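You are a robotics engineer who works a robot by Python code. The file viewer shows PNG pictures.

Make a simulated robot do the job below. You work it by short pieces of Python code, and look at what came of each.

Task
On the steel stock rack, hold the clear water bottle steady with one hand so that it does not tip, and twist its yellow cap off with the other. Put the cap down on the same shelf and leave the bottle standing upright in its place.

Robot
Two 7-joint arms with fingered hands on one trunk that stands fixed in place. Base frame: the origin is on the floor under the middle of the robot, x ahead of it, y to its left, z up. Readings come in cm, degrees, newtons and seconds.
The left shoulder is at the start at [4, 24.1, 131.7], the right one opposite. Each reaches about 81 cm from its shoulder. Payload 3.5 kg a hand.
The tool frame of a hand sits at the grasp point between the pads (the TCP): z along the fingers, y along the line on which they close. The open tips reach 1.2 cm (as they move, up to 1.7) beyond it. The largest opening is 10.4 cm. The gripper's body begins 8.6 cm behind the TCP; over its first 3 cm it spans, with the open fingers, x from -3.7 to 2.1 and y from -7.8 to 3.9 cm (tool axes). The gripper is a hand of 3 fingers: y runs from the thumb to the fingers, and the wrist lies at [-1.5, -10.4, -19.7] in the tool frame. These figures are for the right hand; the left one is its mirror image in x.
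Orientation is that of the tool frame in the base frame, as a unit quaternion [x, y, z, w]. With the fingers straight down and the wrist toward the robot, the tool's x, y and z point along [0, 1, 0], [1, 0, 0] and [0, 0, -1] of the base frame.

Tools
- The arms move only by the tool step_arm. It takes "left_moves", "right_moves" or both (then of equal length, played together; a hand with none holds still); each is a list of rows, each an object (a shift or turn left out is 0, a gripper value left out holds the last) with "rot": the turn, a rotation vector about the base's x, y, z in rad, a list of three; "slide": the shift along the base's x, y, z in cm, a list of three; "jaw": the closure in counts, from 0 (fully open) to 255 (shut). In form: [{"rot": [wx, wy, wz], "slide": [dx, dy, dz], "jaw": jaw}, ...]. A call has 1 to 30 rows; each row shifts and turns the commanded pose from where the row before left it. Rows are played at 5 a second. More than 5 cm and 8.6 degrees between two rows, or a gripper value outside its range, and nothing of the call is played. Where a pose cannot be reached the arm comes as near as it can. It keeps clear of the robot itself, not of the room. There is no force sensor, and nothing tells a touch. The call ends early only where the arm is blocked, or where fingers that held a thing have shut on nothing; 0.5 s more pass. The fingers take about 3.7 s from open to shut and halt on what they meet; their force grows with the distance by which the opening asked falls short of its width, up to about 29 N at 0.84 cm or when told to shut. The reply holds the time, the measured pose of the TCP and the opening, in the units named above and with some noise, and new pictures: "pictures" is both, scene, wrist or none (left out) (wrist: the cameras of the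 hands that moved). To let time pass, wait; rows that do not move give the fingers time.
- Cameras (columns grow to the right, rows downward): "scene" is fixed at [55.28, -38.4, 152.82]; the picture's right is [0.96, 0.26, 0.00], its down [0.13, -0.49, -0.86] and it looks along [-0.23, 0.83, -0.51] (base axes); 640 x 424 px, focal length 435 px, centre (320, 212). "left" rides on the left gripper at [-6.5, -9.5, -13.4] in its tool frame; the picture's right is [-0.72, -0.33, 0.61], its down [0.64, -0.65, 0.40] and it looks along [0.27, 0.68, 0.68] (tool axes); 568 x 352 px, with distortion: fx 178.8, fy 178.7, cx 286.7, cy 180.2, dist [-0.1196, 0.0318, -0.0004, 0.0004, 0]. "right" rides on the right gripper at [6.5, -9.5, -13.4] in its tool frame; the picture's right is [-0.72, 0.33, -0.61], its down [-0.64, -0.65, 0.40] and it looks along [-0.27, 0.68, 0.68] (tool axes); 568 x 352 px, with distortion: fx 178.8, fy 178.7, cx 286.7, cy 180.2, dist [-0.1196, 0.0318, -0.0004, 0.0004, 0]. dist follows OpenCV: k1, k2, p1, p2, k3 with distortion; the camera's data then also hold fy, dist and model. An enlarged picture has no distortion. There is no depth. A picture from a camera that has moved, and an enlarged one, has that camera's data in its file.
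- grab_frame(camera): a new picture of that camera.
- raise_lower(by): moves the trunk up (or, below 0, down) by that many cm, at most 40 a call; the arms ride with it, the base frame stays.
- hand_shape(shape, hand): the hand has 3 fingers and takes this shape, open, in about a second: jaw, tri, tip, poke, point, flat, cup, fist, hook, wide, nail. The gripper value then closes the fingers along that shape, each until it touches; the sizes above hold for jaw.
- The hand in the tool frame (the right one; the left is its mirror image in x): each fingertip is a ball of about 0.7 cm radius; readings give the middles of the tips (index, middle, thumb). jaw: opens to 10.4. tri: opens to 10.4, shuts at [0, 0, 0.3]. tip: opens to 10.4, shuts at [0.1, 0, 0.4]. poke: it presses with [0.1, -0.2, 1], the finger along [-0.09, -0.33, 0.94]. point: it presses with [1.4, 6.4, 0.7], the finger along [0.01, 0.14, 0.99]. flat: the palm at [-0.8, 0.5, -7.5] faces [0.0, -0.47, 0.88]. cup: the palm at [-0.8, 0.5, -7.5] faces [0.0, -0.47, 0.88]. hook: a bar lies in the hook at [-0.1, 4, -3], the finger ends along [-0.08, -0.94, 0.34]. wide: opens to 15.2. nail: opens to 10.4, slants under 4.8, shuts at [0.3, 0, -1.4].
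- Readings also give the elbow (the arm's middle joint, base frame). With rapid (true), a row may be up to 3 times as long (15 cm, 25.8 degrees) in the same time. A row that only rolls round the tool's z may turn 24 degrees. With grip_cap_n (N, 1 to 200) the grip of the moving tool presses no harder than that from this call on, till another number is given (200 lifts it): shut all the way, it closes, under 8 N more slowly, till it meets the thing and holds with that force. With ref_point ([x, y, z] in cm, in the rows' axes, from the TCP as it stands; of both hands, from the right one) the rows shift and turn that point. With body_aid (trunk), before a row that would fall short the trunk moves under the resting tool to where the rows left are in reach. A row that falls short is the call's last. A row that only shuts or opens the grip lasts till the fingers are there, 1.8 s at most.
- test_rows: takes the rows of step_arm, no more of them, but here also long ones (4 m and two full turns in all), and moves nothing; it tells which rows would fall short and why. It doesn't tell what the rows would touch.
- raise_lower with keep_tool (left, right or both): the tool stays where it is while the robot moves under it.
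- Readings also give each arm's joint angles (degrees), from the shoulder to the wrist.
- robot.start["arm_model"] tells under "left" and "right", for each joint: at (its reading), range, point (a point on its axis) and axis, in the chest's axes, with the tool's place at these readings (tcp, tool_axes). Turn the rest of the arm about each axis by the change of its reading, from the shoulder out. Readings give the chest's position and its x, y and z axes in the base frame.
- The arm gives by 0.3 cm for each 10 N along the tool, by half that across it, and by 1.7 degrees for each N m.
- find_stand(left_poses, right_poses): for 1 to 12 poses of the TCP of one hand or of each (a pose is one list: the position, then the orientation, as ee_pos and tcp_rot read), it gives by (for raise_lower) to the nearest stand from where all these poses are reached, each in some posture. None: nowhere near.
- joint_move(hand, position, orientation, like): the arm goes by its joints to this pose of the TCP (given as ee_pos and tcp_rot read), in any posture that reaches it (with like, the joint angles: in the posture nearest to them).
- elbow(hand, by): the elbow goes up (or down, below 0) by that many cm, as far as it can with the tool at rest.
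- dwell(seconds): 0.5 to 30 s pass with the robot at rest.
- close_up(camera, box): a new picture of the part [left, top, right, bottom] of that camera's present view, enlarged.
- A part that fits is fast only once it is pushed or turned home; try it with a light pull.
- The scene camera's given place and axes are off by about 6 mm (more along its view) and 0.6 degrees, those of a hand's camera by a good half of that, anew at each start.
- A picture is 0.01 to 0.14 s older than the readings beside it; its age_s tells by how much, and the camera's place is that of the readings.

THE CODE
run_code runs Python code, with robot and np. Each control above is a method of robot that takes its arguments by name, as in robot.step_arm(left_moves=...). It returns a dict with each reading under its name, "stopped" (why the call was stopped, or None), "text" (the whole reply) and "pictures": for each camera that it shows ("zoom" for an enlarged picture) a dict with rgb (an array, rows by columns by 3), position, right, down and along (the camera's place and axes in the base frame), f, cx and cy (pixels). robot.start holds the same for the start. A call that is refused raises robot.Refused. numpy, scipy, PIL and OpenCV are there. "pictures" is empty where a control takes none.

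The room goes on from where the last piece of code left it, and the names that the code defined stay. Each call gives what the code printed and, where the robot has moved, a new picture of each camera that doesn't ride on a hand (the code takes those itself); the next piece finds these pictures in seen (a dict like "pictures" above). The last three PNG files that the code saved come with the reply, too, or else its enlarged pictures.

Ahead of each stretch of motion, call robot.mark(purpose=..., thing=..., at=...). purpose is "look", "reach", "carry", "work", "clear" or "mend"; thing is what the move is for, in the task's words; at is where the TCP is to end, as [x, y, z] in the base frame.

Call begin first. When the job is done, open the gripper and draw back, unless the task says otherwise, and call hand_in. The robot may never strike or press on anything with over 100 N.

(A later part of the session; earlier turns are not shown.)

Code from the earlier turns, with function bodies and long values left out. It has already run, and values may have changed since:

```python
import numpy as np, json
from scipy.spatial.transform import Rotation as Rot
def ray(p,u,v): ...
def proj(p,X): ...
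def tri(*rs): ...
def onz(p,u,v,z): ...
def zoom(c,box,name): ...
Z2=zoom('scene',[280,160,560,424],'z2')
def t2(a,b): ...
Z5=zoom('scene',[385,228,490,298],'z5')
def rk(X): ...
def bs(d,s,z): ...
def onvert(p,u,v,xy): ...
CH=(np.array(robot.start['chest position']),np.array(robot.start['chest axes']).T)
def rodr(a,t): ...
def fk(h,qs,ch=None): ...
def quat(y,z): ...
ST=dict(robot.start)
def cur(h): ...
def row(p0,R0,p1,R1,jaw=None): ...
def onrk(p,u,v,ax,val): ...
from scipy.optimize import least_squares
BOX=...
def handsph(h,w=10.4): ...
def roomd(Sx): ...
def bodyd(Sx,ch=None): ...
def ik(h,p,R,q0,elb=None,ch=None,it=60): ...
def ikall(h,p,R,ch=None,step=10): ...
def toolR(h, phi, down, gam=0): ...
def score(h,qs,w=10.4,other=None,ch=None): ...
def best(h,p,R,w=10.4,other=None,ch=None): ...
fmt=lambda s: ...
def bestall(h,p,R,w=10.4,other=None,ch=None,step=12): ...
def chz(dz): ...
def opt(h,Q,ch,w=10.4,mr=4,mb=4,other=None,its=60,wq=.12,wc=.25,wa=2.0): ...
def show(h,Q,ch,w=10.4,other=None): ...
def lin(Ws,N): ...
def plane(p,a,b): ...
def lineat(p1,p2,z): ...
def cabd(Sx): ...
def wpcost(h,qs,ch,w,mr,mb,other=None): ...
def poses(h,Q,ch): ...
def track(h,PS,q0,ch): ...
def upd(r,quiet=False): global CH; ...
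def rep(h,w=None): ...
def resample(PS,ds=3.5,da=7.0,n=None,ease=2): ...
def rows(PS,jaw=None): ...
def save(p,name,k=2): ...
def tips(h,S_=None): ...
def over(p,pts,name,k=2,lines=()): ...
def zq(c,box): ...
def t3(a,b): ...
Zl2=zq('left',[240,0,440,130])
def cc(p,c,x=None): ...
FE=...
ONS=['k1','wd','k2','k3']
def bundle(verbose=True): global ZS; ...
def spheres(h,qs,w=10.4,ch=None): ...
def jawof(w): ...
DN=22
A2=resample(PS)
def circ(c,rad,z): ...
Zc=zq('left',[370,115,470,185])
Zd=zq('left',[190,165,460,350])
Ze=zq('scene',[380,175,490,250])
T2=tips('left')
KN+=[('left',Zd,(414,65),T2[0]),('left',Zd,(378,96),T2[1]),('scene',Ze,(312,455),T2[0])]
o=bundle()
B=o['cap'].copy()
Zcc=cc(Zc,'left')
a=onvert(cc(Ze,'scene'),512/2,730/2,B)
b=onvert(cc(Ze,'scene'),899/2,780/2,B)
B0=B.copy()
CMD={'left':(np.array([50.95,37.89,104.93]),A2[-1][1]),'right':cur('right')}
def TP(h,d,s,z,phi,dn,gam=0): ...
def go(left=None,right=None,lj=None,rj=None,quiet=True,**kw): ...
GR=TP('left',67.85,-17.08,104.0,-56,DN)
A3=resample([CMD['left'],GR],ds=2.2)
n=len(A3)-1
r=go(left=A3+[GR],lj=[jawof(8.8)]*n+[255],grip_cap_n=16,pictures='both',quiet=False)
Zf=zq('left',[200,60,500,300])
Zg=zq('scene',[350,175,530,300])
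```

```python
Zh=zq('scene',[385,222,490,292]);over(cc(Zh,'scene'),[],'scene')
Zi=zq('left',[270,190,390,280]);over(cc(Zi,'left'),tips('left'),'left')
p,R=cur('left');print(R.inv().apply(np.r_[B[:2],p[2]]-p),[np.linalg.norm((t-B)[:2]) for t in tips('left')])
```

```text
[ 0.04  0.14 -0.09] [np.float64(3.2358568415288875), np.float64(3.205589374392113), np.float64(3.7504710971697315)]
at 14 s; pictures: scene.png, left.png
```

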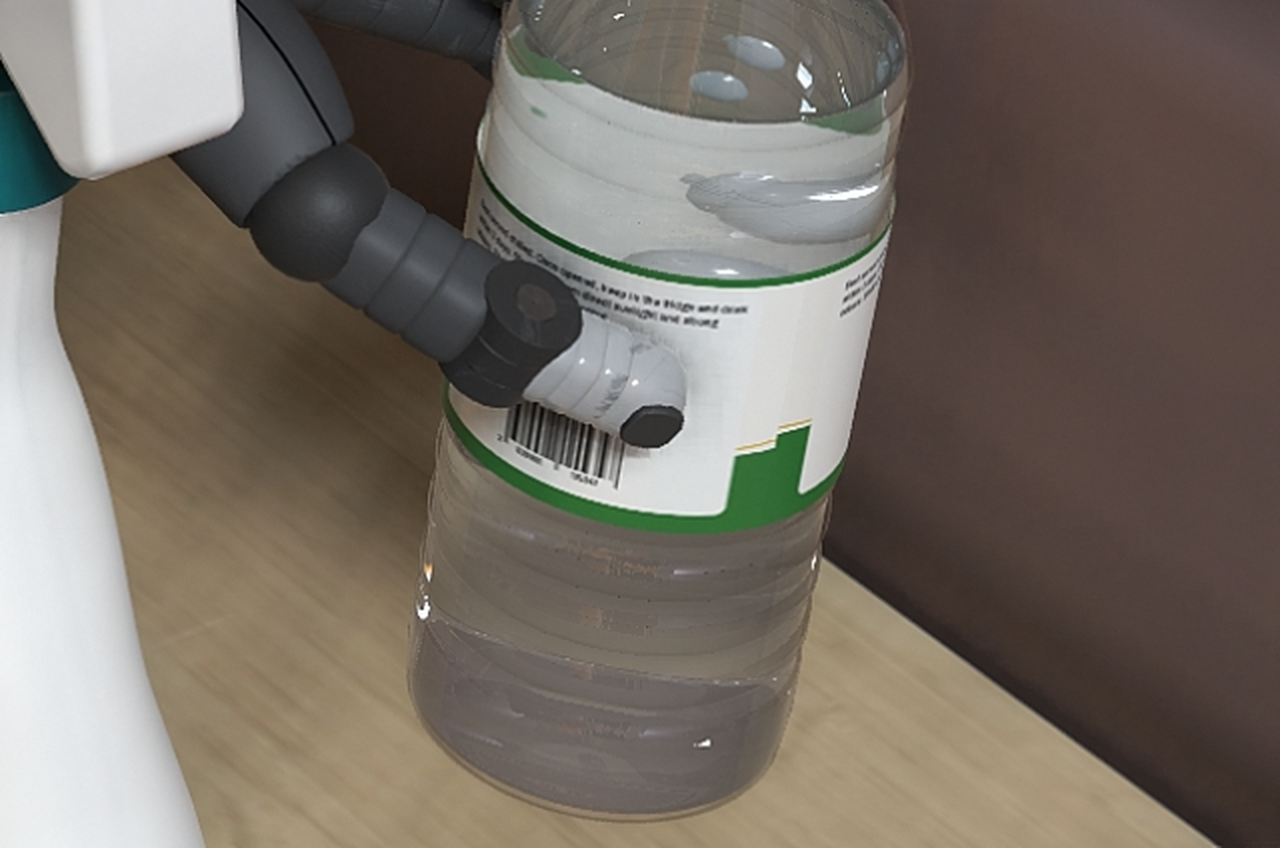

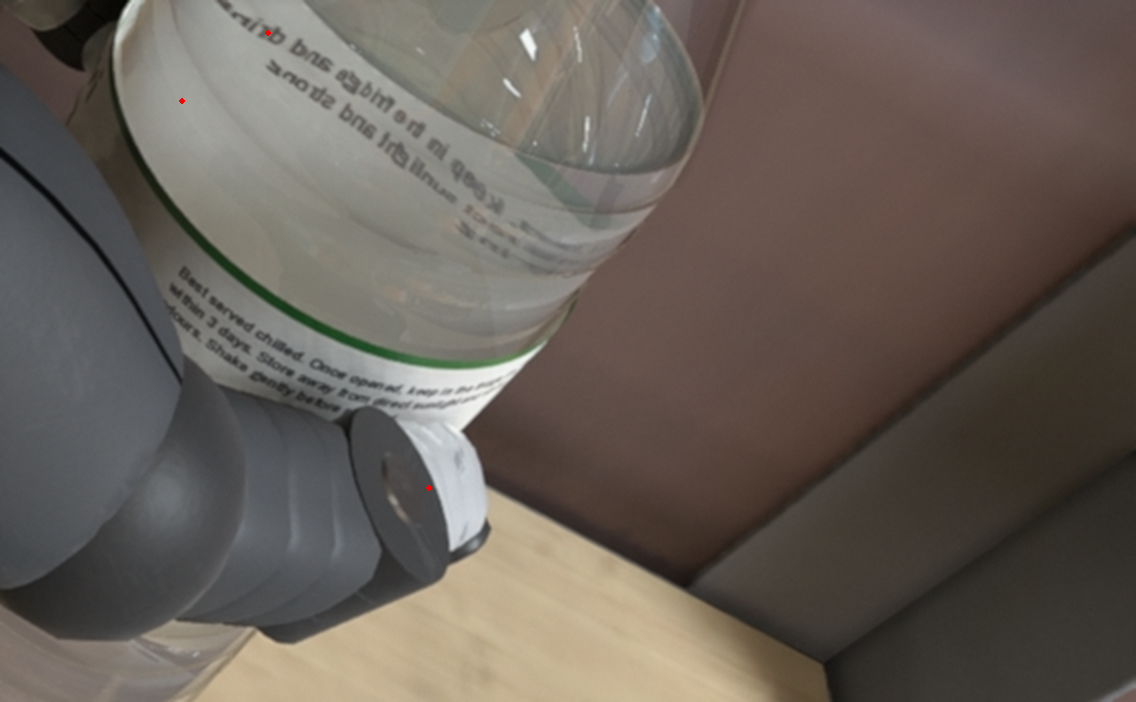

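```python
BOX.update(post=[(29.9,30.5),(-34.9,-30.8),(0,200)],post2=[(29.9,33.8),(-34.9,-34.2),(0,200)],mid=[(30.2,74.8),(-34.6,80),(90,94.67)],wall=[(74.9,90),(-200,200),(0,250)])
BN=list(BOX);BL=np.array([[a[0] for a in BOX[k]] for k in BN]);BH=np.array([[a[1] for a in BOX[k]] for k in BN])
def PL(P_): return [float(v) for v in P_[0]]+[float(v) for v in P_[1].as_quat()]
phis=list(range(-20,91,10));print(' '*16,' '.join('%4d'%p for p in phis))
for st in [(37,-14),(38,-16),(39.5,-14),(39.5,-16),(41,-13)]:
  bl=best('left',bs(*st,104),toolR('left',-110,DN),6.4);oth=spheres('left',bl[1],5.5);print(fmt(bl[2]))
  for dn in [20,30,38]:
    o=[];wh=[];fs=[]
    for phi in phis:
        b=bestall('right',bs(*st,116.1),toolR('right',phi,dn),5,oth,None,4)
        o.append('   -' if b is None else '%4.1f'%b[0])
        if b: 
            s=b[2];k=np.argmin([s['room'],s['body']-1,s['other']-1,s['lim']]);wh.append('%4s'%[s['what'][1][:4],'body','oth','lim'][k])
        else: wh.append('    ')
        if phi<=30 and st in[(38,-16),(39.5,-16),(39.5,-14)]:
            by=robot.find_stand(right_poses=[PL(TP('right',*st,116.1,phi,dn))])['by'];fs.append('%4s'%(by if by is None else int(by)))
    print('%-12s%4d'%(st,dn),' '.join(o));print(' '*16,' '.join(wh))
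    if fs:print(' '*16,' '.join(fs))
```

```text
-20  -10    0   10   20   30   40   50   60   70   80   90
{'room': 2.7, 'what': (9, 'p1'), 'arm': 3.8, 'body': 3.6, 'other': 99.0, 'lim': 20.0}
(37, -14)     20    - -3.3 -3.7 -3.0  0.2  2.7  5.6  6.3  5.8  3.2  0.4 -1.9
                      body body body body body body spra spra post post post
(37, -14)     30    - -2.8 -2.5 -2.6  0.2  3.0  5.1  5.2  5.0  3.7  1.0 -1.0
                      body body body body body beam beam beam post post post
(37, -14)     38    -    - -1.0 -1.6  0.2  2.9  3.4  3.7  3.7  3.4  1.9 -0.8
                           body body body beam beam beam beam beam post post
{'room': 2.1, 'what': (14, 'spray'), 'arm': 3.5, 'body': 3.2, 'other': 99.0, 'lim': 22.0}
(38, -16)     20 -3.2 -1.0 -2.3 -0.8  2.3  4.8  5.8  5.3  3.9  1.1 -1.8 -3.4
                 body body body body body body spra spra post post post post
                 None  -20  -20  -20  -20    0
(38, -16)     30    - -0.7 -1.2 -0.4  2.3  4.0  4.4  4.5  4.2  1.5 -1.2 -2.9
                      body body body body beam beam beam post post post post
                 None    0   10   10    0    0
(38, -16)     38    - -2.4  0.2  0.4  1.7  2.2  2.7  2.9  2.9  2.1 -0.4 -1.9
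                      body body body beam beam beam beam beam post post post
                 None    0    0    0    0    0
{'room': 2.0, 'what': (15, 'spray'), 'arm': 3.4, 'body': 4.0, 'other': 99.0, 'lim': 22.0}
(39.5, -14)   20    - -0.9 -1.2 -1.5  1.0  4.4  4.3  3.8  3.3  1.9 -0.4 -3.4
                      body body body body body spra spra spra post post post
                 None None  -20  -20    0    0
(39.5, -14)   30    - -1.1  0.0 -0.7  1.2  3.1  3.4  3.5  3.2  2.6 -0.3 -3.4
                      body body body body beam beam beam spra post post post
                 None None    0  -10    0    0
(39.5, -14)   38    -    -  1.3  0.5  1.3  1.5  1.8  2.0  2.0  1.8  0.1 -3.3
                           body body beam beam beam beam beam beam post post
                 None None    0    0    0    0
{'room': 0.8, 'what': (15, 'spray'), 'arm': 3.4, 'body': 3.6, 'other': 99.0, 'lim': 24.0}
(39.5, -16)   20    -  0.2 -0.9  0.0  2.8  4.7  4.3  3.8  3.0  0.1 -2.4 -3.3
                      body body body body spra spra spra post post post post
                 None None  -20  -20    0    0
(39.5, -16)   30    -  0.2  0.3  0.6  2.7  3.1  3.4  3.5  3.2  0.7 -1.6 -3.4
                      body body body beam beam beam beam spra post post post
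                 None    0    0    0    0    0
(39.5, -16)   38    - -1.8  1.3  1.3  1.3  1.5  1.8  2.0  2.0  1.5 -0.6 -3.4
                      body beam beam beam beam beam beam beam post post post
                 None    0    0    0    0    0
{'room': 2.2, 'what': (16, 'spray'), 'arm': 3.4, 'body': 4.6, 'other': 99.0, 'lim': 24.0}
(41, -13)     20    -    - -0.1 -0.8  0.9  3.4  2.9  2.3  1.8  1.2 -1.6 -4.1
                           body body body spra spra spra spra spra post post
(41, -13)     30    -    -  1.1  0.3  1.3  2.5  2.7  2.3  1.8  1.1 -1.1 -4.1
                           body body body beam beam spra spra spra post post
(41, -13)     38    -    -  1.6  1.3  1.3  1.3  1.4  1.4  1.4  1.0 -0.2 -2.9
                           beam beam beam beam beam beam beam spra post post
at 14 s; pictures: scene
```

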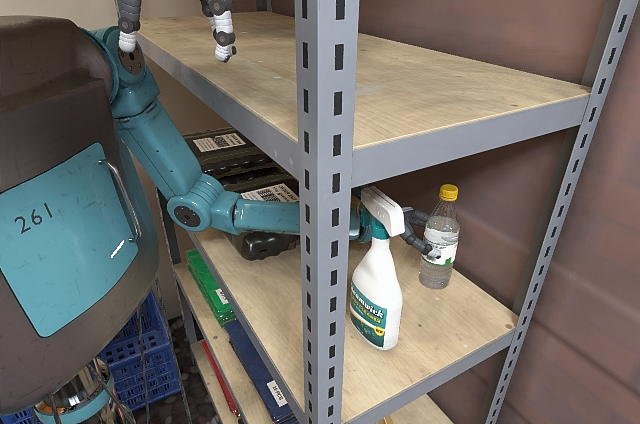

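```python
from scipy.interpolate import PchipInterpolator
def curve(h,W,n=60):
    W=np.array(W,float);t=np.r_[0,np.cumsum(np.sqrt(np.maximum(np.linalg.norm(np.diff(W[:,:3],axis=0),axis=1),np.linalg.norm(np.diff(W[:,3:],axis=0),axis=1)/3)))]
    f=PchipInterpolator(t,W);return [TP(h,*f(u)) for u in np.linspace(0,t[-1],n)]
WC=[(67.85,-17.08,104.0,-56,DN),(67.6,-16.9,105.2,-56,DN),(59,-12.2,105.7,-70,DN),(49,-10.4,105.7,-87,DN),(41.5,-12,105.5,-101,DN),(39.1,-15.2,104.9,-106,DN),(39,-15.5,104.0,-106,DN)]
C1=resample(curve('left',WC),ds=2.2,da=5,ease=4);print(len(C1))
show('left',track('left',C1,ST['left_joint angles'],CH),CH,5.5)
print([round(float(roomd(np.array([[*p[:2],z,3.25] for z in (100,104,108,112)]))[:,[BN.index('spray'),BN.index('sprayh')]].min()),1) for p,R in C1])
print(robot.test_rows(left_moves=rows(C1))['text'])
```

```text
21
0 [ 13  13  -4  87 -39 -40 131] tcp [ 67.8 -17.1 104. ] wr [ 49.  -7. 110.] el [ 30.  13. 109.] room 1.1 (5, 'p1') body 7.3 oth 99.0
1 [ 13  13  -4  88 -38 -40 130] tcp [ 67.8 -17.1 104.4] wr [ 49.  -7. 110.] el [ 30.  13. 109.] room 1.3 (5, 'p1') body 7.4 oth 99.0
2 [ 12  13  -5  90 -36 -42 129] tcp [ 67.6 -16.9 105.2] wr [ 48.  -7. 111.] el [ 30.  14. 109.] room 1.5 (5, 'p1') body 7.5 oth 99.0
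3 [ 10  15  -5  94 -34 -42 128] tcp [ 66.5 -16.2 105.4] wr [ 48.  -6. 111.] el [ 29.  15. 109.] room 1.5 (5, 'p1') body 7.9 oth 99.0
4 [  6  17  -5  98 -31 -42 127] tcp [ 65.1 -15.3 105.5] wr [ 47.  -4. 112.] el [ 29.  17. 109.] room 1.5 (5, 'p1') body 8.5 oth 99.0
5 [  2  20  -5 103 -28 -41 126] tcp [ 63.3 -14.2 105.6] wr [ 45.  -2. 112.] el [ 28.  20. 109.] room 1.8 (5, 'p1') body 9.4 oth 99.0
6 [ -3  22  -5 107 -25 -39 125] tcp [ 61.4 -13.2 105.7] wr [ 44.  -0. 112.] el [ 28.  22. 110.] room 2.4 (5, 'p1') body 10.5 oth 99.0
7 [ -7  25  -5 111 -22 -37 125] tcp [ 59.4 -12.3 105.7] wr [ 43.   2. 112.] el [ 27.  25. 110.] room 3.0 (5, 'p1') body 11.4 oth 99.0
8 [-11  27  -4 114 -21 -35 125] tcp [ 57.4 -11.8 105.7] wr [ 42.   3. 112.] el [ 27.  27. 111.] room 3.7 (5, 'p1') body 12.3 oth 99.0
9 [-15  29  -4 117 -20 -33 125] tcp [ 55.3 -11.3 105.7] wr [ 41.   5. 112.] el [ 26.  28. 112.] room 4.2 (18, 'spray') body 13.0 oth 99.0
10 [-19  31  -4 119 -19 -30 125] tcp [ 53.2 -10.8 105.7] wr [ 40.   6. 112.] el [ 26.  30. 113.] room 4.2 (9, 'p1') body 13.7 oth 99.0
11 [-22  33  -4 122 -18 -28 125] tcp [ 51.1 -10.5 105.7] wr [ 39.   7. 112.] el [ 25.  32. 113.] room 4.0 (9, 'p1') body 14.4 oth 99.0
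12 [-25  35  -4 123 -18 -25 125] tcp [ 49.  -10.4 105.7] wr [ 38.   8. 112.] el [ 25.  33. 114.] room 3.9 (9, 'p1') body 15.0 oth 99.0
13 [-27  37  -5 125 -17 -23 125] tcp [ 46.9 -10.5 105.7] wr [ 37.   8. 112.] el [ 25.  34. 115.] room 3.8 (9, 'p1') body 15.1 oth 99.0
14 [-28  38  -7 126 -17 -21 125] tcp [ 44.8 -10.9 105.6] wr [ 36.   9. 112.] el [ 26.  34. 116.] room 3.8 (9, 'p1') body 14.3 oth 99.0
15 [-28  40  -9 126 -17 -19 124] tcp [ 42.7 -11.5 105.6] wr [ 35.   9. 112.] el [ 26.  35. 116.] room 3.7 (9, 'p1') body 13.6 oth 99.0
16 [-27  41 -12 127 -16 -18 123] tcp [ 40.9 -12.5 105.4] wr [ 35.   8. 111.] el [ 27.  35. 116.] room 3.3 (16, 'spray') body 13.0 oth 99.0
17 [-24  42 -16 126 -16 -18 122] tcp [ 39.8 -13.9 105.3] wr [ 34.   7. 111.] el [ 28.  34. 116.] room 2.6 (15, 'spray') body 12.6 oth 99.0
18 [-21  41 -18 125 -15 -19 121] tcp [ 39.2 -14.9 105. ] wr [ 34.   6. 111.] el [ 28.  33. 115.] room 2.1 (15, 'spray') body 12.3 oth 99.0
19 [-20  40 -19 124 -16 -18 121] tcp [ 39.  -15.4 104.4] wr [ 34.   6. 110.] el [ 28.  33. 115.] room 2.0 (15, 'spray') body 12.1 oth 99.0
20 [-20  40 -20 123 -16 -18 121] tcp [ 39.  -15.5 104. ] wr [ 34.   6. 110.] el [ 28.  32. 115.] room 1.9 (15, 'spray') body 12.1 oth 99.0
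[12.6, 12.6, 12.3, 11.3, 10.0, 8.4, 7.0, 5.6, 4.4, 3.6, 3.1, 2.9, 2.9, 2.8, 2.9, 3.4, 3.9, 3.9, 4.1, 4.1, 4.1]
every row is in reach
left fingertips at the last pose, as now bent (base frame): [[41.7, 17.7, 104.4], [41.4, 18.3, 102.8], [35.5, 14.6, 103.9]]
at 14 s; pictures: scene
```

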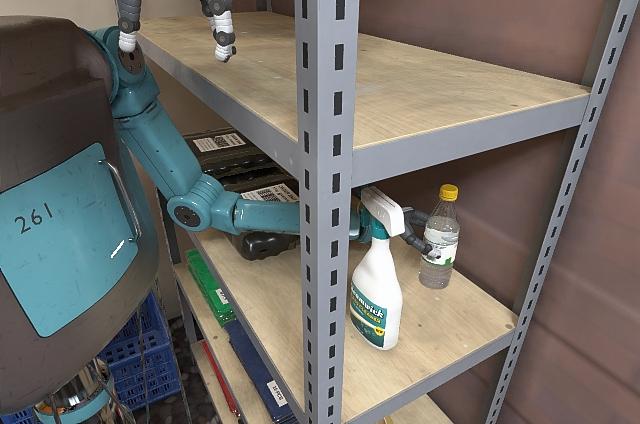

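```python
pg,Rg=cur('left')
def inhand(pts):
    p,R=cur('left');return (R*Rg.inv()).apply(pts-pg)+p
BL_=[circ(B0,3.2,100.7),circ(B0,3.2,105.7),circ(B0,1.56,116.54)]
robot.mark(purpose='carry',thing='clear water bottle',at=[float(v) for v in C1[-1][0]])
r=go(left=C1[:4])
Zj=zq('left',[200,60,500,300]);over(cc(Zj,'left'),tips('left'),'left',lines=[inhand(l) for l in BL_])
Zk=zq('scene',[350,175,530,300]);over(cc(Zk,'scene'),tips('left'),'scene',lines=[inhand(l) for l in BL_])
```

```text
left err [-0.04 -0.16 -0.05] [-0.08  0.15  0.06] tips [[-0.46, 3.17, 0.41], [1.14, 3.34, 0.38], [0.07, -3.57, 0.29]]
left rack [ 66.4  -16.27 105.36] q [  9.6  14.1  -4.5  93.7 -34.2 -42.1 127.5] w 5.36 elbow [ 29.07  15.14 109.36] {'room': 1.4, 'what': (5, 'p1'), 'arm': 1.4, 'body': 7.7, 'other': 99.0, 'lim': 37.0}
at 15 s; pictures: scene, left.png, scene.png
```

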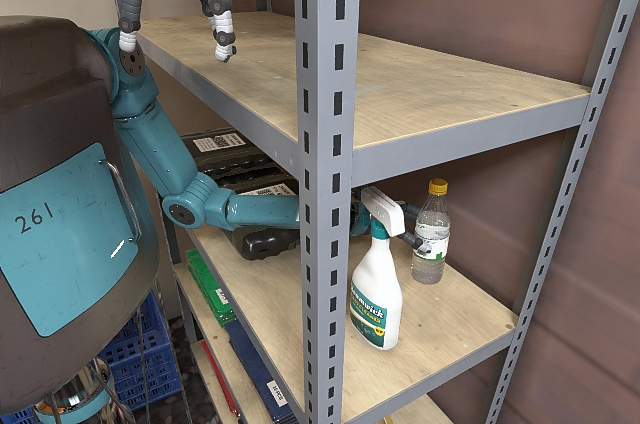

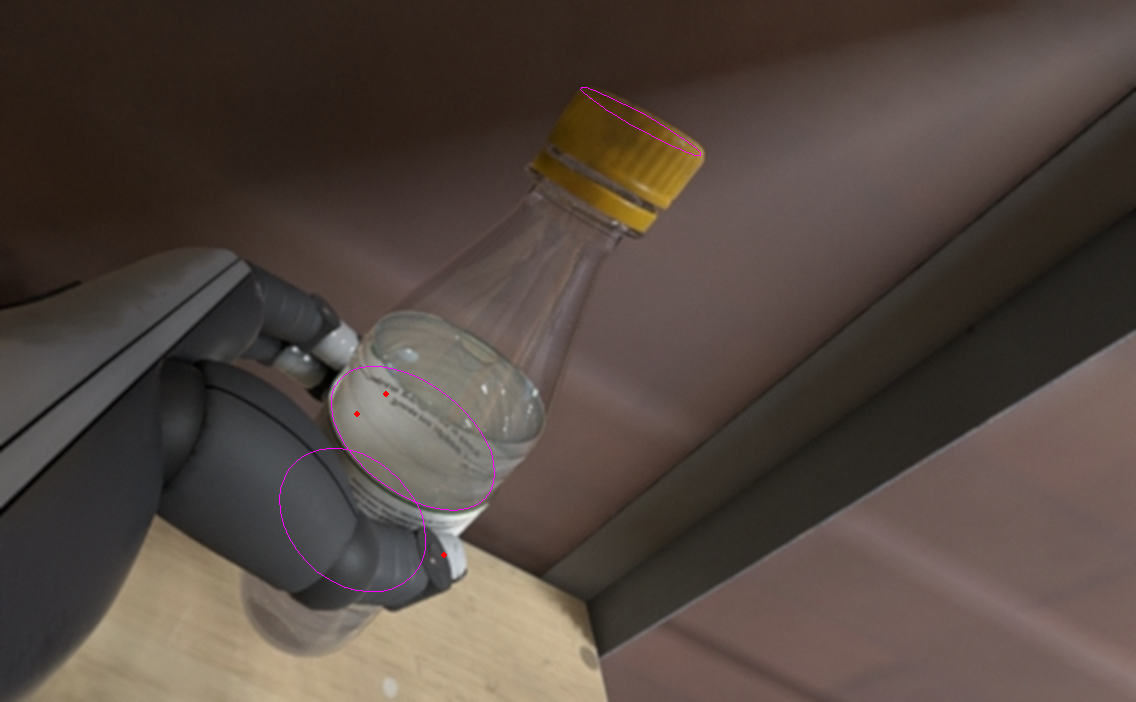

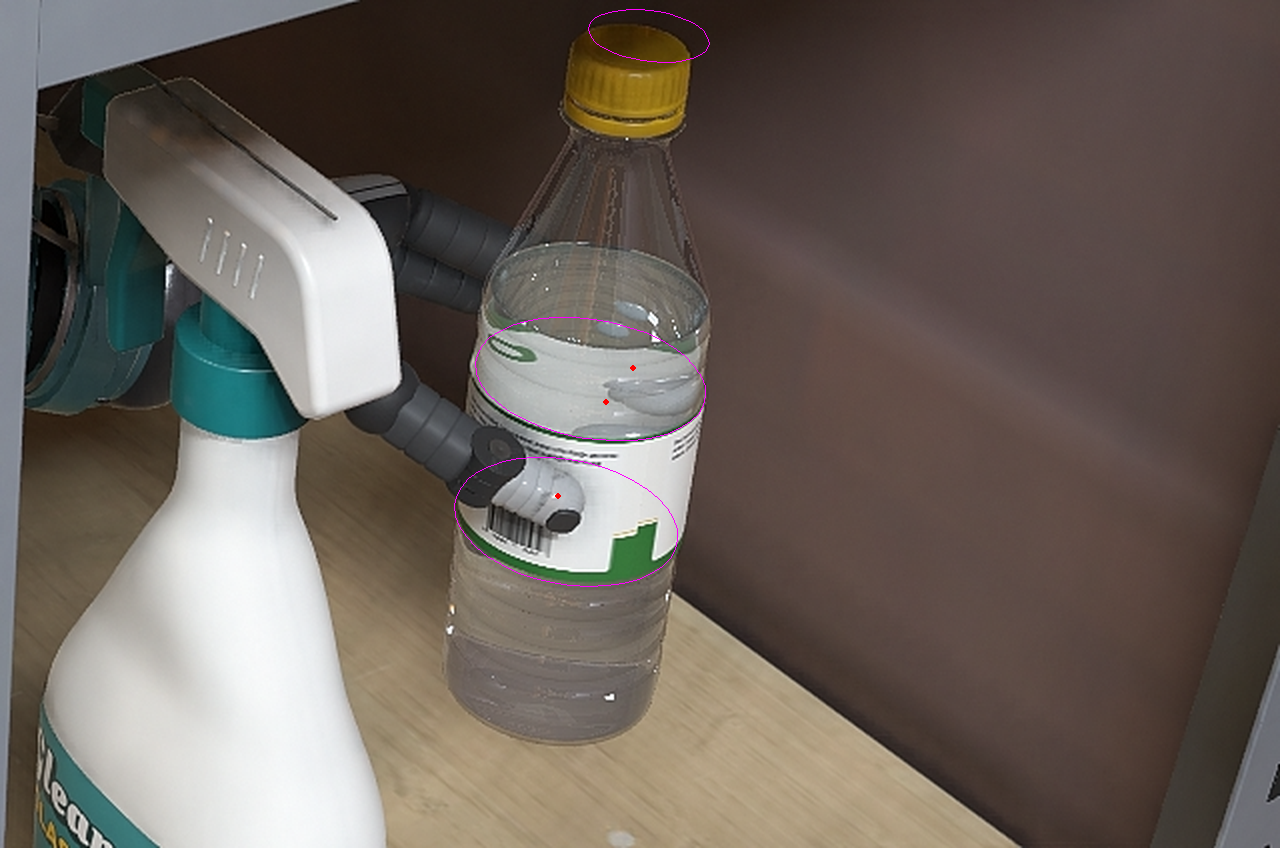

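```python
C2=resample(C1[3:],ds=2.2,da=5,ease=3)
robot.mark(purpose='carry',thing='clear water bottle',at=[float(v) for v in C2[-1][0]])
r=go(left=C2,pictures='both')
Zm=zq('left',[200,60,500,300]);over(cc(Zm,'left'),tips('left'),'left',lines=[inhand(l) for l in BL_])
Zn=zq('scene',[190,170,460,350]);over(cc(Zn,'scene'),tips('left'),'scene',lines=[inhand(l) for l in BL_])
Zo=zq('right',[130,140,290,240]);over(cc(Zo,'right'),tips('left'),'right',lines=[inhand(l) for l in BL_])
```

```text
left err [-0.02 -0.03  0.19] [-0.04 -0.43  0.12] tips [[-0.69, 3.27, 0.38], [1.14, 3.34, 0.38], [-0.12, -3.51, 0.31]]
left rack [ 38.97 -15.51 104.19] q [-20.1  39.5 -19.6 122.8 -17.6 -17.6 121.8] w 5.36 elbow [ 27.69  32.29 114.55] {'room': 2.0, 'what': (15, 'spray'), 'arm': 3.7, 'body': 12.0, 'other': 99.0, 'lim': 21.0}
at 19 s; pictures: scene, left.png, scene.png, right.png
```

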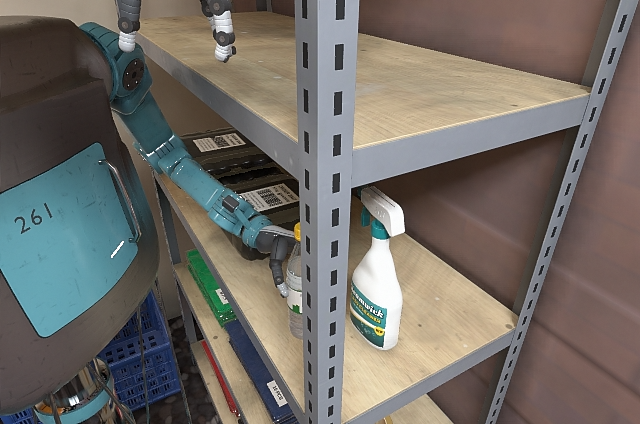

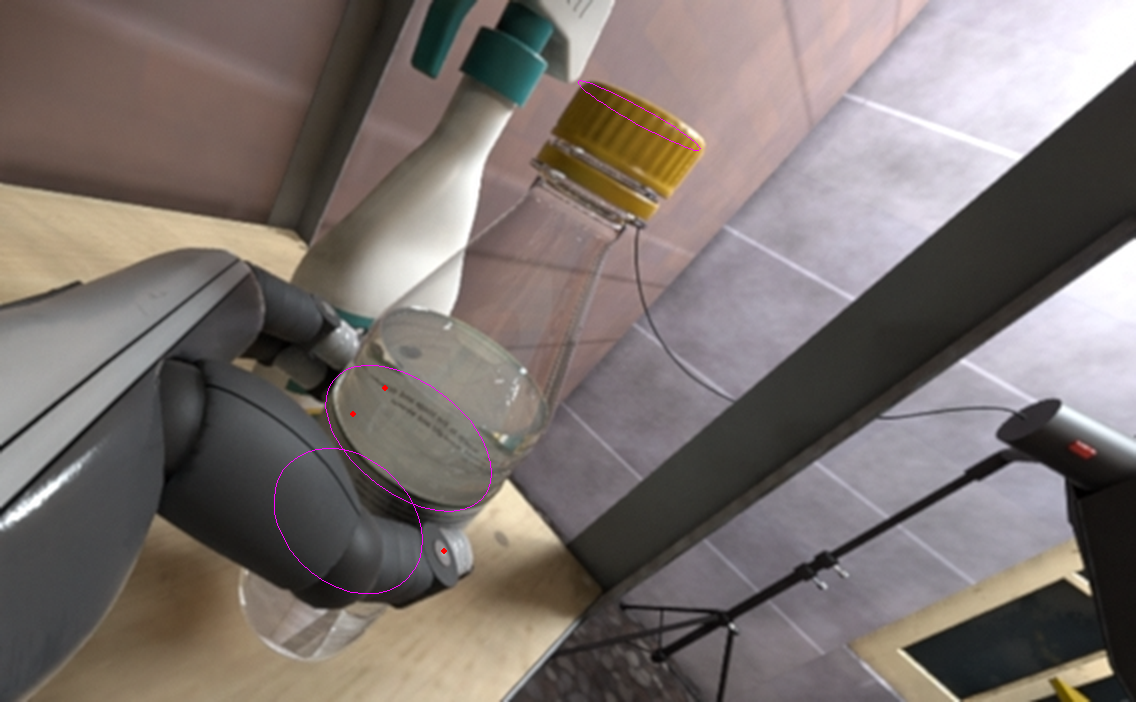

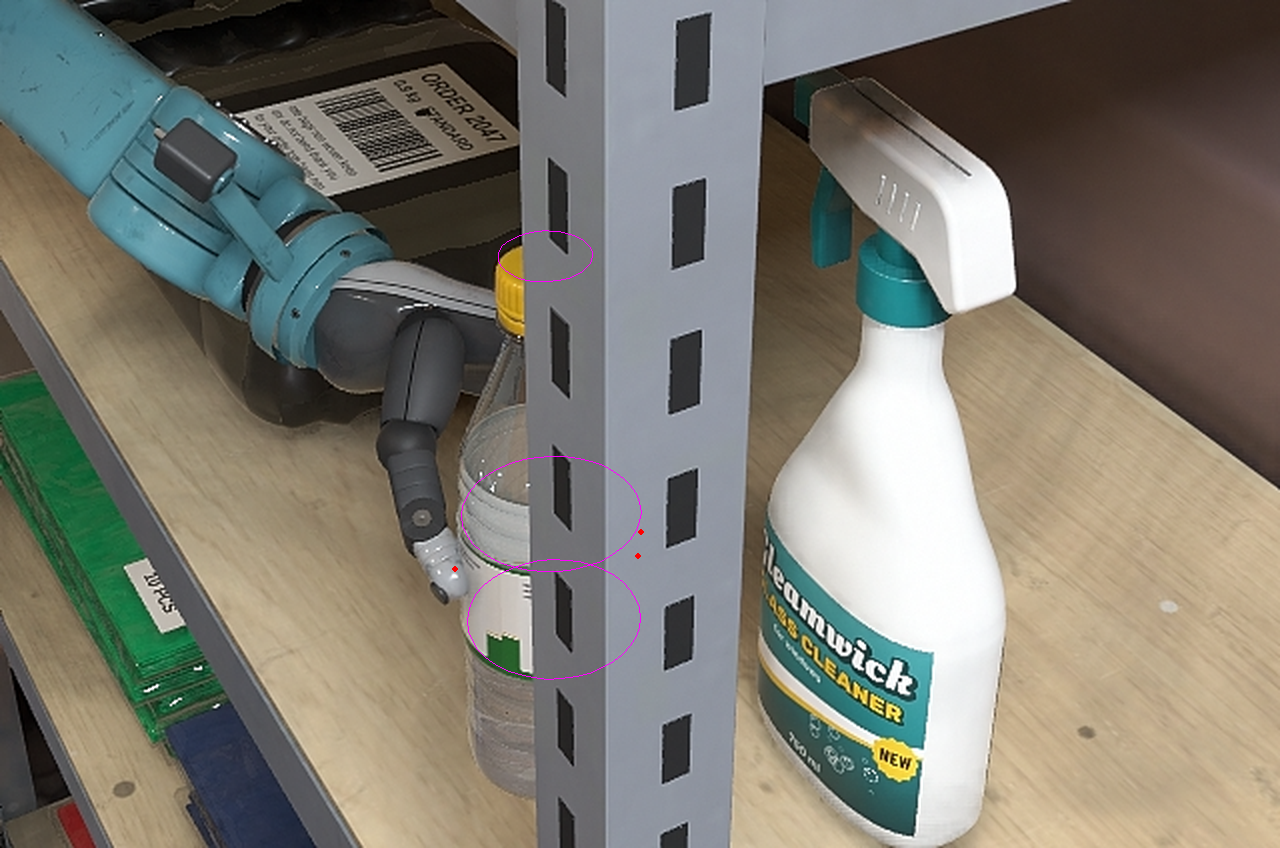

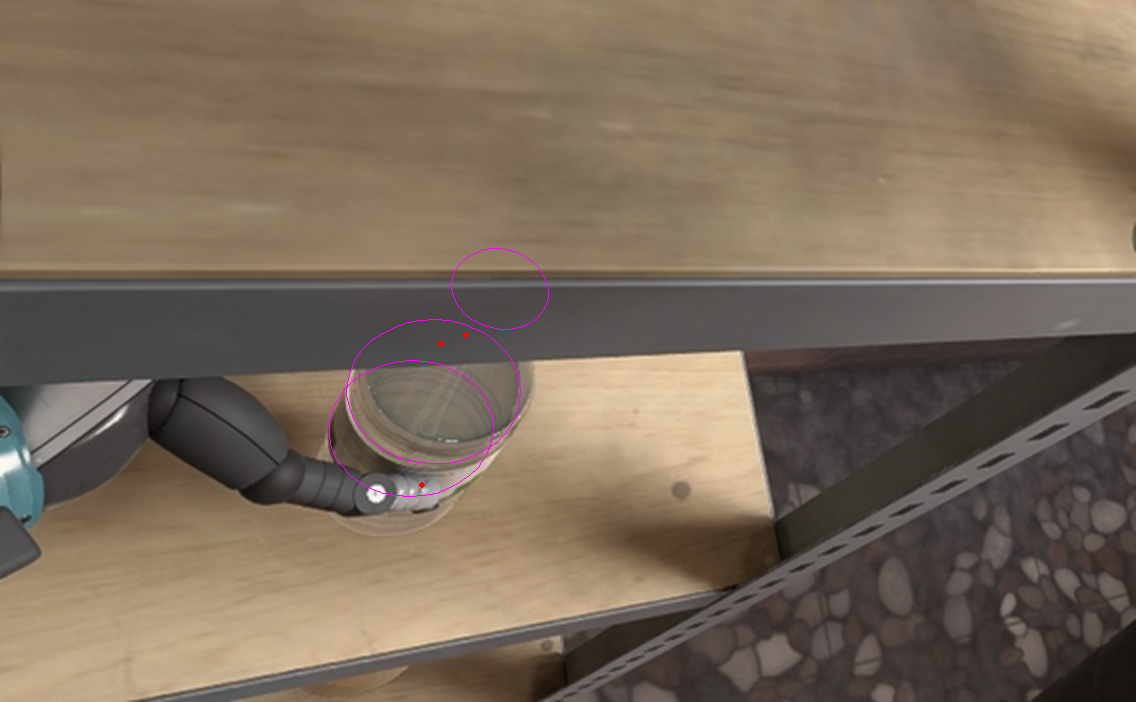

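```python
def bodyd(Sx,ch=None):
    ch=ch or CH;dz=ch[0][2]-131.98
    X=Sx[:,:3]-[ch[0][0]-1.98,0,dz]
    D=np.abs(X-[1.5,0,116])-[3.5,8.5,14]
    d1=np.linalg.norm(np.maximum(D,0),axis=1)+np.minimum(D.max(1),0)-9
    d2=np.hypot(np.hypot(X[:,0],X[:,1]),np.maximum(X[:,2]-100,0))-8
    d3=np.linalg.norm(X-[3,0,157],axis=1)-10.5
    D=np.abs(X-[14,8,114])-[0,0,6];d4=np.linalg.norm(np.maximum(D,0),axis=1)-1.5
    return np.min([d1,d2,d3,d4],axis=0)-Sx[:,3]
OTH=np.r_[spheres('left',ST['left_joint angles'],5.4),[[*bs(39,-15.5,z),3.3] for z in(98,103,108)]]
qR=np.array(ST['right_joint angles'])
qP,e=ik('right',bs(33,-19.5,117),toolR('right',38,33),[60,18,-82,130,10,-70,120]);print(qP,e,fmt(score('right',qP,5,OTH)))
def jc(x):
    r=[]
    for i,y in enumerate(lin([qR,x],14)[1:]):
        a,f=wpcost('right',y,CH,10.4,5.5,min(1+i*1.5,5),OTH);r+=list(3*a)
    fs=[wpcost('right',y,CH,10.4,5,5)[1][3:9] for y in lin([qR,x],8)]
    r+=list(.15*np.diff(fs,axis=0).ravel())
    f2=wpcost('right',qP,CH,10.4,5,5)[1]
    return np.r_[r,.08*(f-f2),.02*(x-qP),max(x[5]+30,0)]
res=[least_squares(jc,x0,diff_step=1e-3,x_scale=10,max_nfev=60) for x0 in ([60,30,-80,110,10,-70,120],[60,30,-80,110,-30,-40,100],[70,20,-90,100,40,-50,80],[50,30,-70,110,20,-80,150])]
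for s in res:print(s.cost,s.x.round())
qT=min(res,key=lambda s:s.cost).x
show('right',lin([qR,qT],13),CH,10.4,OTH)
Q,c=opt('right',lin([qT,qP],10),CH,w=6,other=OTH);show('right',Q,CH,6,OTH)
```

```text
[ 52.95  23.72 -79.8  129.39   4.15 -69.24 127.7 ] 0.008562811103189443 {'room': 3.1, 'what': (13, 'post'), 'arm': 14.3, 'body': 7.3, 'other': 7.1, 'lim': 15.0}
41.323920635497075 [ 143.   72. -102.  131.   74.  -30.   81.]
39.75495525782836 [ 80.  71. -48. 131.  61. -30.  50.]
163.5627343412577 [ 116.   45.  -82.  119.  154. -105.   62.]
43.317971207003346 [ 143.   81. -111.  131.   92.  -30.   87.]
0 [131   1 -68 102 -83 110 -77] tcp [ 23.5 -15.8 144.3] wr [ 15.  -9. 164.] el [  3. -34. 158.] room 6.0 (16, 'upper') body 1.0 oth 29.0
1 [127   7 -67 104 -71  99 -67] tcp [ 22.  -12.3 143.4] wr [ 15. -14. 164.] el [  2. -37. 156.] room 4.7 (16, 'upper') body 3.3 oth 26.4
2 [123  13 -65 107 -59  87 -56] tcp [ 20.1  -9.  144.7] wr [ 14. -18. 164.] el [  0. -40. 154.] room 6.5 (16, 'upper') body 5.9 oth 25.7
3 [118  19 -63 109 -47  75 -45] tcp [ 18.4  -6.8 148.2] wr [ 13. -22. 164.] el [ -2. -43. 152.] room 9.8 (15, 'upper') body 6.6 oth 25.6
4 [114  24 -62 112 -35  64 -35] tcp [ 17.4  -6.4 152.9] wr [ 12. -26. 163.] el [ -4. -45. 150.] room 11.8 (22, 'post') body 4.8 oth 25.3
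5 [110  30 -60 114 -23  52 -24] tcp [ 17.2  -8.  157.9] wr [ 11. -29. 162.] el [ -6. -47. 148.] room 9.0 (22, 'post') body 6.8 oth 28.3
6 [106  36 -58 116 -11  40 -14] tcp [ 18.  -11.7 162.3] wr [ 10. -32. 160.] el [ -9. -48. 145.] room 8.6 (22, 'post') body 4.8 oth 33.0
7 [101  42 -57 119   1  29  -3] tcp [ 19.3 -17.  165. ] wr [  8. -35. 158.] el [-11. -49. 143.] room 10.4 (22, 'post') body 5.8 oth 38.9
8 [ 97  48 -55 121  13  17   8] tcp [ 20.8 -23.1 165.6] wr [  6. -37. 157.] el [-14. -49. 141.] room 6.8 (18, 'post') body 10.0 oth 44.9
9 [ 93  54 -53 123  25   5  18] tcp [ 22.1 -29.3 163.9] wr [  4. -39. 155.] el [-17. -49. 140.] room 6.0 (18, 'post') body 16.0 oth 46.8
10 [ 89  59 -51 126  37  -6  29] tcp [ 22.7 -35.  160.2] wr [  2. -41. 153.] el [-20. -49. 139.] room 5.7 (17, 'post') body 19.9 oth 47.2
11 [ 84  65 -50 128  49 -18  40] tcp [ 22.3 -39.4 154.8] wr [  0. -42. 152.] el [-23. -48. 138.] room 5.3 (16, 'post') body 18.8 oth 47.7
12 [ 80  71 -48 131  61 -30  50] tcp [ 20.6 -42.3 148.4] wr [ -2. -43. 150.] el [-26. -47. 137.] room 8.9 (16, 'post') body 18.6 oth 44.7
0 [ 80  71 -48 131  61 -30  50] tcp [ 20.6 -42.3 148.4] wr [ -2. -43. 150.] el [-26. -47. 137.] room 9.4 (16, 'post') body 18.6 oth 45.8
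1 [ 77  68 -50 131  54 -34  59] tcp [ 22.6 -42.8 144.2] wr [  0. -43. 148.] el [-24. -48. 136.] room 8.9 (16, 'post') body 18.5 oth 42.1
2 [ 73  64 -53 130  47 -39  67] tcp [ 24.3 -42.9 140. ] wr [  2. -42. 145.] el [-23. -48. 135.] room 8.6 (16, 'post') body 18.5 oth 38.6
3 [ 70  60 -55 131  40 -43  75] tcp [ 26.  -42.2 136. ] wr [  4. -41. 142.] el [-21. -49. 133.] room 7.5 (18, 'post') body 18.3 oth 34.8
4 [ 67  56 -58 131  34 -47  83] tcp [ 27.6 -40.2 132.2] wr [  6. -39. 139.] el [-19. -49. 131.] room 4.9 (18, 'post') body 17.7 oth 30.4
5 [ 64  50 -62 132  27 -50  91] tcp [ 29.2 -36.1 128.8] wr [  8. -37. 136.] el [-16. -48. 129.] room 2.1 (16, 'post2') body 16.2 oth 25.0
6 [ 62  41 -68 133  21 -51  99] tcp [ 30.9 -28.3 125.9] wr [ 10. -32. 133.] el [-12. -47. 126.] room -0.7 (14, 'post') body 13.2 oth 18.2
7 [ 59  34 -74 134  15 -54 107] tcp [ 31.4 -21.7 122.9] wr [ 11. -27. 131.] el [ -9. -46. 124.] room 1.4 (13, 'post') body 10.0 oth 13.7
8 [ 56  28 -77 132  10 -61 117] tcp [ 32.1 -19.4 119.9] wr [ 12. -24. 128.] el [ -7. -44. 122.] room 3.2 (13, 'post') body 8.3 oth 9.7
9 [ 53  24 -80 129   4 -69 128] tcp [ 33.  -19.5 117. ] wr [ 13. -22. 126.] el [ -6. -42. 120.] room 3.1 (13, 'post') body 7.3 oth 7.2
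at 19 s; pictures: none, as the robot has not moved
```

```python
cands=[]
for mids in [[],[[90,20,-70,125,-60,70,-40],[60,20,-60,125,-20,-10,80]],[[100,40,-70,125,-40,40,20]],[[80,10,-90,120,-110,70,-60],[50,20,-70,125,-60,-20,140]],[[100,20,-70,120,-110,60,-90],[60,20,-60,125,60,-30,-160]]]:
    Q,c=opt('right',lin([qR]+mids+[qP],24),CH,w=6,mr=4.5,mb=3,other=OTH,wq=.08);cands.append((c,Q));print(c)
QR=min(cands,key=lambda c:c[0])[1];show('right',QR,CH,6,OTH)
PS=poses('right',QR,CH);PS[0]=CMD['right']
print(len(resample(PS,4,8)))
print(robot.test_rows(right_moves=rows(PS))['text'])
show('right',track('right',resample(PS,1,2),qR,CH)[::6],CH,6,OTH)
```

```text
14. 160.] el [  1. -37. 156.] room 4.3 (15, 'upper') body 4.3 oth 24.5
3 [127  11 -79 112 -66  88 -45] tcp [ 22.3 -13.4 137. ] wr [ 16. -16. 158.] el [  0. -39. 156.] room 5.0 (14, 'beam') body 6.0 oth 22.2
4 [125  13 -82 115 -63  81 -34] tcp [ 22.  -12.6 135.1] wr [ 16. -17. 156.] el [ -0. -40. 155.] room 6.2 (16, 'beam') body 7.7 oth 20.2
5 [124  16 -85 118 -60  74 -24] tcp [ 21.8 -11.9 133.5] wr [ 16. -19. 154.] el [ -1. -41. 154.] room 7.3 (16, 'beam') body 8.1 oth 18.5
6 [122  17 -88 120 -57  67 -13] tcp [ 21.8 -11.2 132.1] wr [ 16. -20. 152.] el [ -1. -42. 153.] room 6.9 (18, 'beam') body 8.4 oth 17.1
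7 [120  19 -91 122 -54  60  -4] tcp [ 21.9 -10.6 130.8] wr [ 16. -21. 150.] el [ -2. -43. 152.] room 6.2 (18, 'beam') body 6.7 oth 15.8
8 [118  21 -94 123 -51  53   6] tcp [ 22.1 -10.1 129.7] wr [ 16. -22. 147.] el [ -2. -43. 151.] room 4.7 (22, 'upper') body 5.4 oth 14.8
9 [116  22 -97 124 -48  46  15] tcp [ 22.6  -9.8 128.8] wr [ 16. -23. 145.] el [ -2. -44. 149.] room 4.4 (22, 'beam') body 4.5 oth 13.9
10 [ 113   23 -100  125  -45   39   24] tcp [ 23.3  -9.7 127.9] wr [ 16. -25. 143.] el [ -2. -45. 148.] room 4.4 (18, 'beam') body 3.7 oth 13.0
11 [ 111   24 -102  125  -41   32   32] tcp [ 24.2  -9.8 127. ] wr [ 16. -25. 141.] el [ -2. -45. 147.] room 4.7 (18, 'beam') body 2.9 oth 11.9
12 [ 107   25 -104  125  -37   24   40] tcp [ 25.2 -10.  126.2] wr [ 16. -26. 139.] el [ -2. -46. 145.] room 5.6 (19, 'beam') body 3.0 oth 10.9
13 [ 104   26 -105  125  -33   17   48] tcp [ 26.3 -10.4 125.2] wr [ 16. -27. 136.] el [ -3. -47. 143.] room 6.6 (19, 'beam') body 4.1 oth 9.8
14 [ 100   27 -106  125  -28   10   56] tcp [ 27.3 -10.9 124.1] wr [ 16. -27. 134.] el [ -3. -47. 141.] room 6.9 (15, 'beam') body 6.0 oth 8.8
15 [  96   28 -107  125  -23    2   63] tcp [ 28.3 -11.7 122.9] wr [ 15. -28. 132.] el [ -3. -47. 139.] room 5.4 (14, 'beam') body 8.1 oth 7.9
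16 [  92   28 -106  125  -19   -5   71] tcp [ 29.3 -12.6 121.6] wr [ 15. -28. 130.] el [ -4. -47. 137.] room 4.5 (14, 'beam') body 9.1 oth 7.4
17 [  87   29 -105  125  -15  -13   78] tcp [ 30.2 -13.5 120.4] wr [ 14. -27. 128.] el [ -4. -47. 135.] room 4.2 (13, 'beam') body 7.6 oth 7.5
18 [  81   30 -103  126  -10  -22   86] tcp [ 31.  -14.6 119.4] wr [ 14. -27. 127.] el [ -5. -47. 132.] room 4.3 (13, 'beam') body 6.8 oth 8.4
19 [ 76  30 -99 127  -6 -31  94] tcp [ 31.7 -15.6 118.7] wr [ 13. -26. 126.] el [ -5. -47. 130.] room 5.1 (13, 'beam') body 6.6 oth 8.9
20 [ 70  29 -95 127  -3 -40 102] tcp [ 32.3 -16.6 118.2] wr [ 13. -25. 126.] el [ -5. -46. 127.] room 6.0 (12, 'beam') body 7.1 oth 8.0
21 [ 64  28 -90 128   0 -50 111] tcp [ 32.7 -17.6 117.7] wr [ 13. -24. 126.] el [ -6. -45. 125.] room 5.7 (12, 'post') body 8.1 oth 7.4
22 [ 59  26 -85 129   2 -59 119] tcp [ 32.9 -18.5 117.3] wr [ 13. -23. 126.] el [ -6. -44. 123.] room 4.4 (13, 'post') body 8.0 oth 7.2
23 [ 53  24 -80 129   4 -69 128] tcp [ 33.  -19.5 117. ] wr [ 13. -22. 126.] el [ -6. -42. 120.] room 3.1 (13, 'post') body 7.3 oth 7.2
51
right hand would fall short: row 10, 11, 12, 13, 14, 15, 16, 17, 18, 19, 20, 22, 23 (row 10: the arm would meet the robot's body; short by 0.4 cm and 6.0 degrees; another posture of the arm reaches the last pose; with body_aid the robot looks for a place from which the rows are in reach)
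right fingertips at the last pose, as now bent (base frame): [[42.8, 9.5, 117.3], [42.8, 8.6, 115.9], [31.2, 10.5, 116.9]]
0 [131   1 -68 102 -83 110 -77] tcp [ 23.6 -15.9 144.3] wr [ 15. -10. 164.] el [  3. -34. 158.] room 6.5 (16, 'upper') body 1.1 oth 29.2
1 [127   3 -68 104 -80 108 -68] tcp [ 23.3 -15.2 142.3] wr [ 15. -11. 163.] el [  3. -35. 156.] room 5.0 (16, 'upper') body 2.3 oth 27.8
2 [123   5 -68 107 -77 105 -58] tcp [ 22.9 -14.5 140.1] wr [ 16. -13. 161.] el [  3. -37. 154.] room 4.3 (16, 'upper') body 3.7 oth 25.4
3 [119   7 -69 110 -74 101 -47] tcp [ 22.5 -13.8 138.1] wr [ 16. -15. 159.] el [  3. -39. 153.] room 4.7 (15, 'beam') body 5.1 oth 23.4
4 [115   9 -70 113 -72  97 -37] tcp [ 22.2 -13.2 136.4] wr [ 16. -16. 158.] el [  3. -40. 151.] room 5.4 (14, 'beam') body 6.6 oth 21.5
5 [112  11 -70 115 -71  93 -26] tcp [ 22.  -12.5 134.8] wr [ 16. -17. 156.] el [  3. -41. 149.] room 6.3 (16, 'beam') body 8.1 oth 19.9
6 [109  13 -71 118 -69  89 -17] tcp [ 21.8 -11.9 133.5] wr [ 16. -19. 154.] el [  3. -42. 147.] room 7.3 (16, 'beam') body 8.1 oth 18.5
7 [106  14 -72 119 -68  84  -7] tcp [ 21.8 -11.3 132.3] wr [ 16. -20. 152.] el [  2. -43. 146.] room 7.0 (18, 'beam') body 8.3 oth 17.3
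8 [103  16 -73 121 -67  79   2] tcp [ 21.8 -10.8 131.3] wr [ 16. -21. 151.] el [  2. -44. 144.] room 6.5 (18, 'beam') body 7.4 oth 16.3
9 [100  17 -74 122 -67  75  11] tcp [ 22.  -10.4 130.4] wr [ 16. -22. 149.] el [  1. -44. 143.] room 5.7 (22, 'upper') body 6.2 oth 15.5
10 [ 97  19 -75 123 -66  70  19] tcp [ 22.2 -10.1 129.6] wr [ 16. -23. 147.] el [  1. -45. 141.] room 4.5 (22, 'upper') body 5.3 oth 14.7
11 [ 95  20 -77 124 -66  65  27] tcp [ 22.5  -9.9 128.9] wr [ 16. -23. 146.] el [  0. -46. 140.] room 4.3 (22, 'beam') body 4.7 oth 14.0
12 [ 93  22 -78 124 -66  60  35] tcp [ 23.   -9.7 128.3] wr [ 16. -24. 144.] el [ -0. -46. 139.] room 4.4 (18, 'beam') body 4.1 oth 13.4
13 [ 90  23 -79 125 -66  55  43] tcp [ 23.5  -9.7 127.6] wr [ 16. -25. 142.] el [ -1. -46. 138.] room 4.4 (18, 'beam') body 3.4 oth 12.7
14 [ 88  24 -80 125 -66  50  52] tcp [ 24.2  -9.8 127.1] wr [ 16. -25. 141.] el [ -2. -46. 137.] room 4.7 (18, 'beam') body 2.9 oth 12.0
15 [ 87  25 -82 125 -66  44  60] tcp [ 24.9  -9.9 126.5] wr [ 16. -26. 139.] el [ -2. -47. 136.] room 5.3 (18, 'beam') body 2.8 oth 11.3
16 [ 85  27 -83 125 -67  38  68] tcp [ 25.6 -10.1 125.9] wr [ 16. -27. 138.] el [ -3. -47. 135.] room 5.9 (19, 'beam') body 3.2 oth 10.6
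17 [ 84  27 -85 125 -68  32  77] tcp [ 26.3 -10.4 125.2] wr [ 16. -27. 136.] el [ -3. -47. 134.] room 6.6 (19, 'beam') body 4.1 oth 9.8
18 [ 84  28 -88 125 -69  26  87] tcp [ 27.  -10.8 124.5] wr [ 16. -27. 135.] el [ -4. -47. 134.] room 7.2 (20, 'beam') body 5.3 oth 9.1
19 [ 85  29 -92 125 -71  18  98] tcp [ 27.7 -11.2 123.7] wr [ 16. -27. 133.] el [ -4. -47. 134.] room 6.4 (14, 'beam') body 6.7 oth 8.5
20 [  90   29 -100  125  -75    7  112] tcp [ 28.3 -11.7 122.9] wr [ 15. -28. 132.] el [ -4. -47. 136.] room 5.4 (14, 'beam') body 8.1 oth 7.9
21 [  99   26 -113  125  -69   -8  120] tcp [ 29.  -12.3 122.1] wr [ 15. -28. 131.] el [ -3. -47. 140.] room 4.7 (14, 'beam') body 9.5 oth 7.5
22 [ 102   24 -118  125  -59  -16  120] tcp [ 29.6 -12.9 121.2] wr [ 15. -28. 129.] el [ -2. -46. 141.] room 4.4 (14, 'beam') body 8.5 oth 7.3
23 [ 102   23 -121  125  -50  -22  122] tcp [ 30.1 -13.5 120.4] wr [ 14. -27. 128.] el [ -2. -46. 141.] room 4.2 (13, 'beam') body 7.6 oth 7.5
24 [ 101   23 -121  126  -42  -28  125] tcp [ 30.7 -14.2 119.8] wr [ 14. -27. 128.] el [ -1. -46. 141.] room 4.2 (13, 'beam') body 7.0 oth 8.0
25 [  99   23 -121  126  -35  -33  128] tcp [ 31.2 -14.9 119.2] wr [ 14. -27. 127.] el [ -1. -46. 140.] room 4.5 (13, 'beam') body 6.6 oth 8.8
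26 [  97   23 -121  127  -29  -37  131] tcp [ 31.7 -15.6 118.8] wr [ 13. -26. 126.] el [ -1. -46. 139.] room 5.0 (13, 'beam') body 6.6 oth 8.9
27 [  95   23 -119  127  -22  -42  135] tcp [ 32.1 -16.2 118.4] wr [ 13. -25. 126.] el [ -1. -46. 138.] room 5.7 (12, 'beam') body 6.8 oth 8.4
28 [  93   23 -118  128  -16  -47  139] tcp [ 32.4 -16.9 118. ] wr [ 13. -25. 126.] el [ -1. -46. 137.] room 6.4 (12, 'beam') body 7.3 oth 7.8
29 [  90   23 -115  128  -11  -52  143] tcp [ 32.7 -17.6 117.7] wr [ 13. -24. 126.] el [ -1. -46. 136.] room 5.7 (12, 'post') body 8.1 oth 7.4
30 [  87   23 -112  129   -5  -57  148] tcp [ 32.9 -18.3 117.4] wr [ 13. -23. 126.] el [ -1. -46. 134.] room 4.8 (12, 'post') body 8.2 oth 7.2
31 [  84   23 -109  129    0  -63  154] tcp [ 33.  -18.9 117.2] wr [ 13. -23. 126.] el [ -1. -46. 133.] room 3.8 (13, 'post') body 7.6 oth 7.2
32 [  82   22 -107  129    4  -67  158] tcp [ 33.  -19.5 117. ] wr [ 13. -22. 126.] el [ -1. -46. 132.] room 3.1 (13, 'post') body 7.3 oth 7.2
at 19 s; pictures: scene
```

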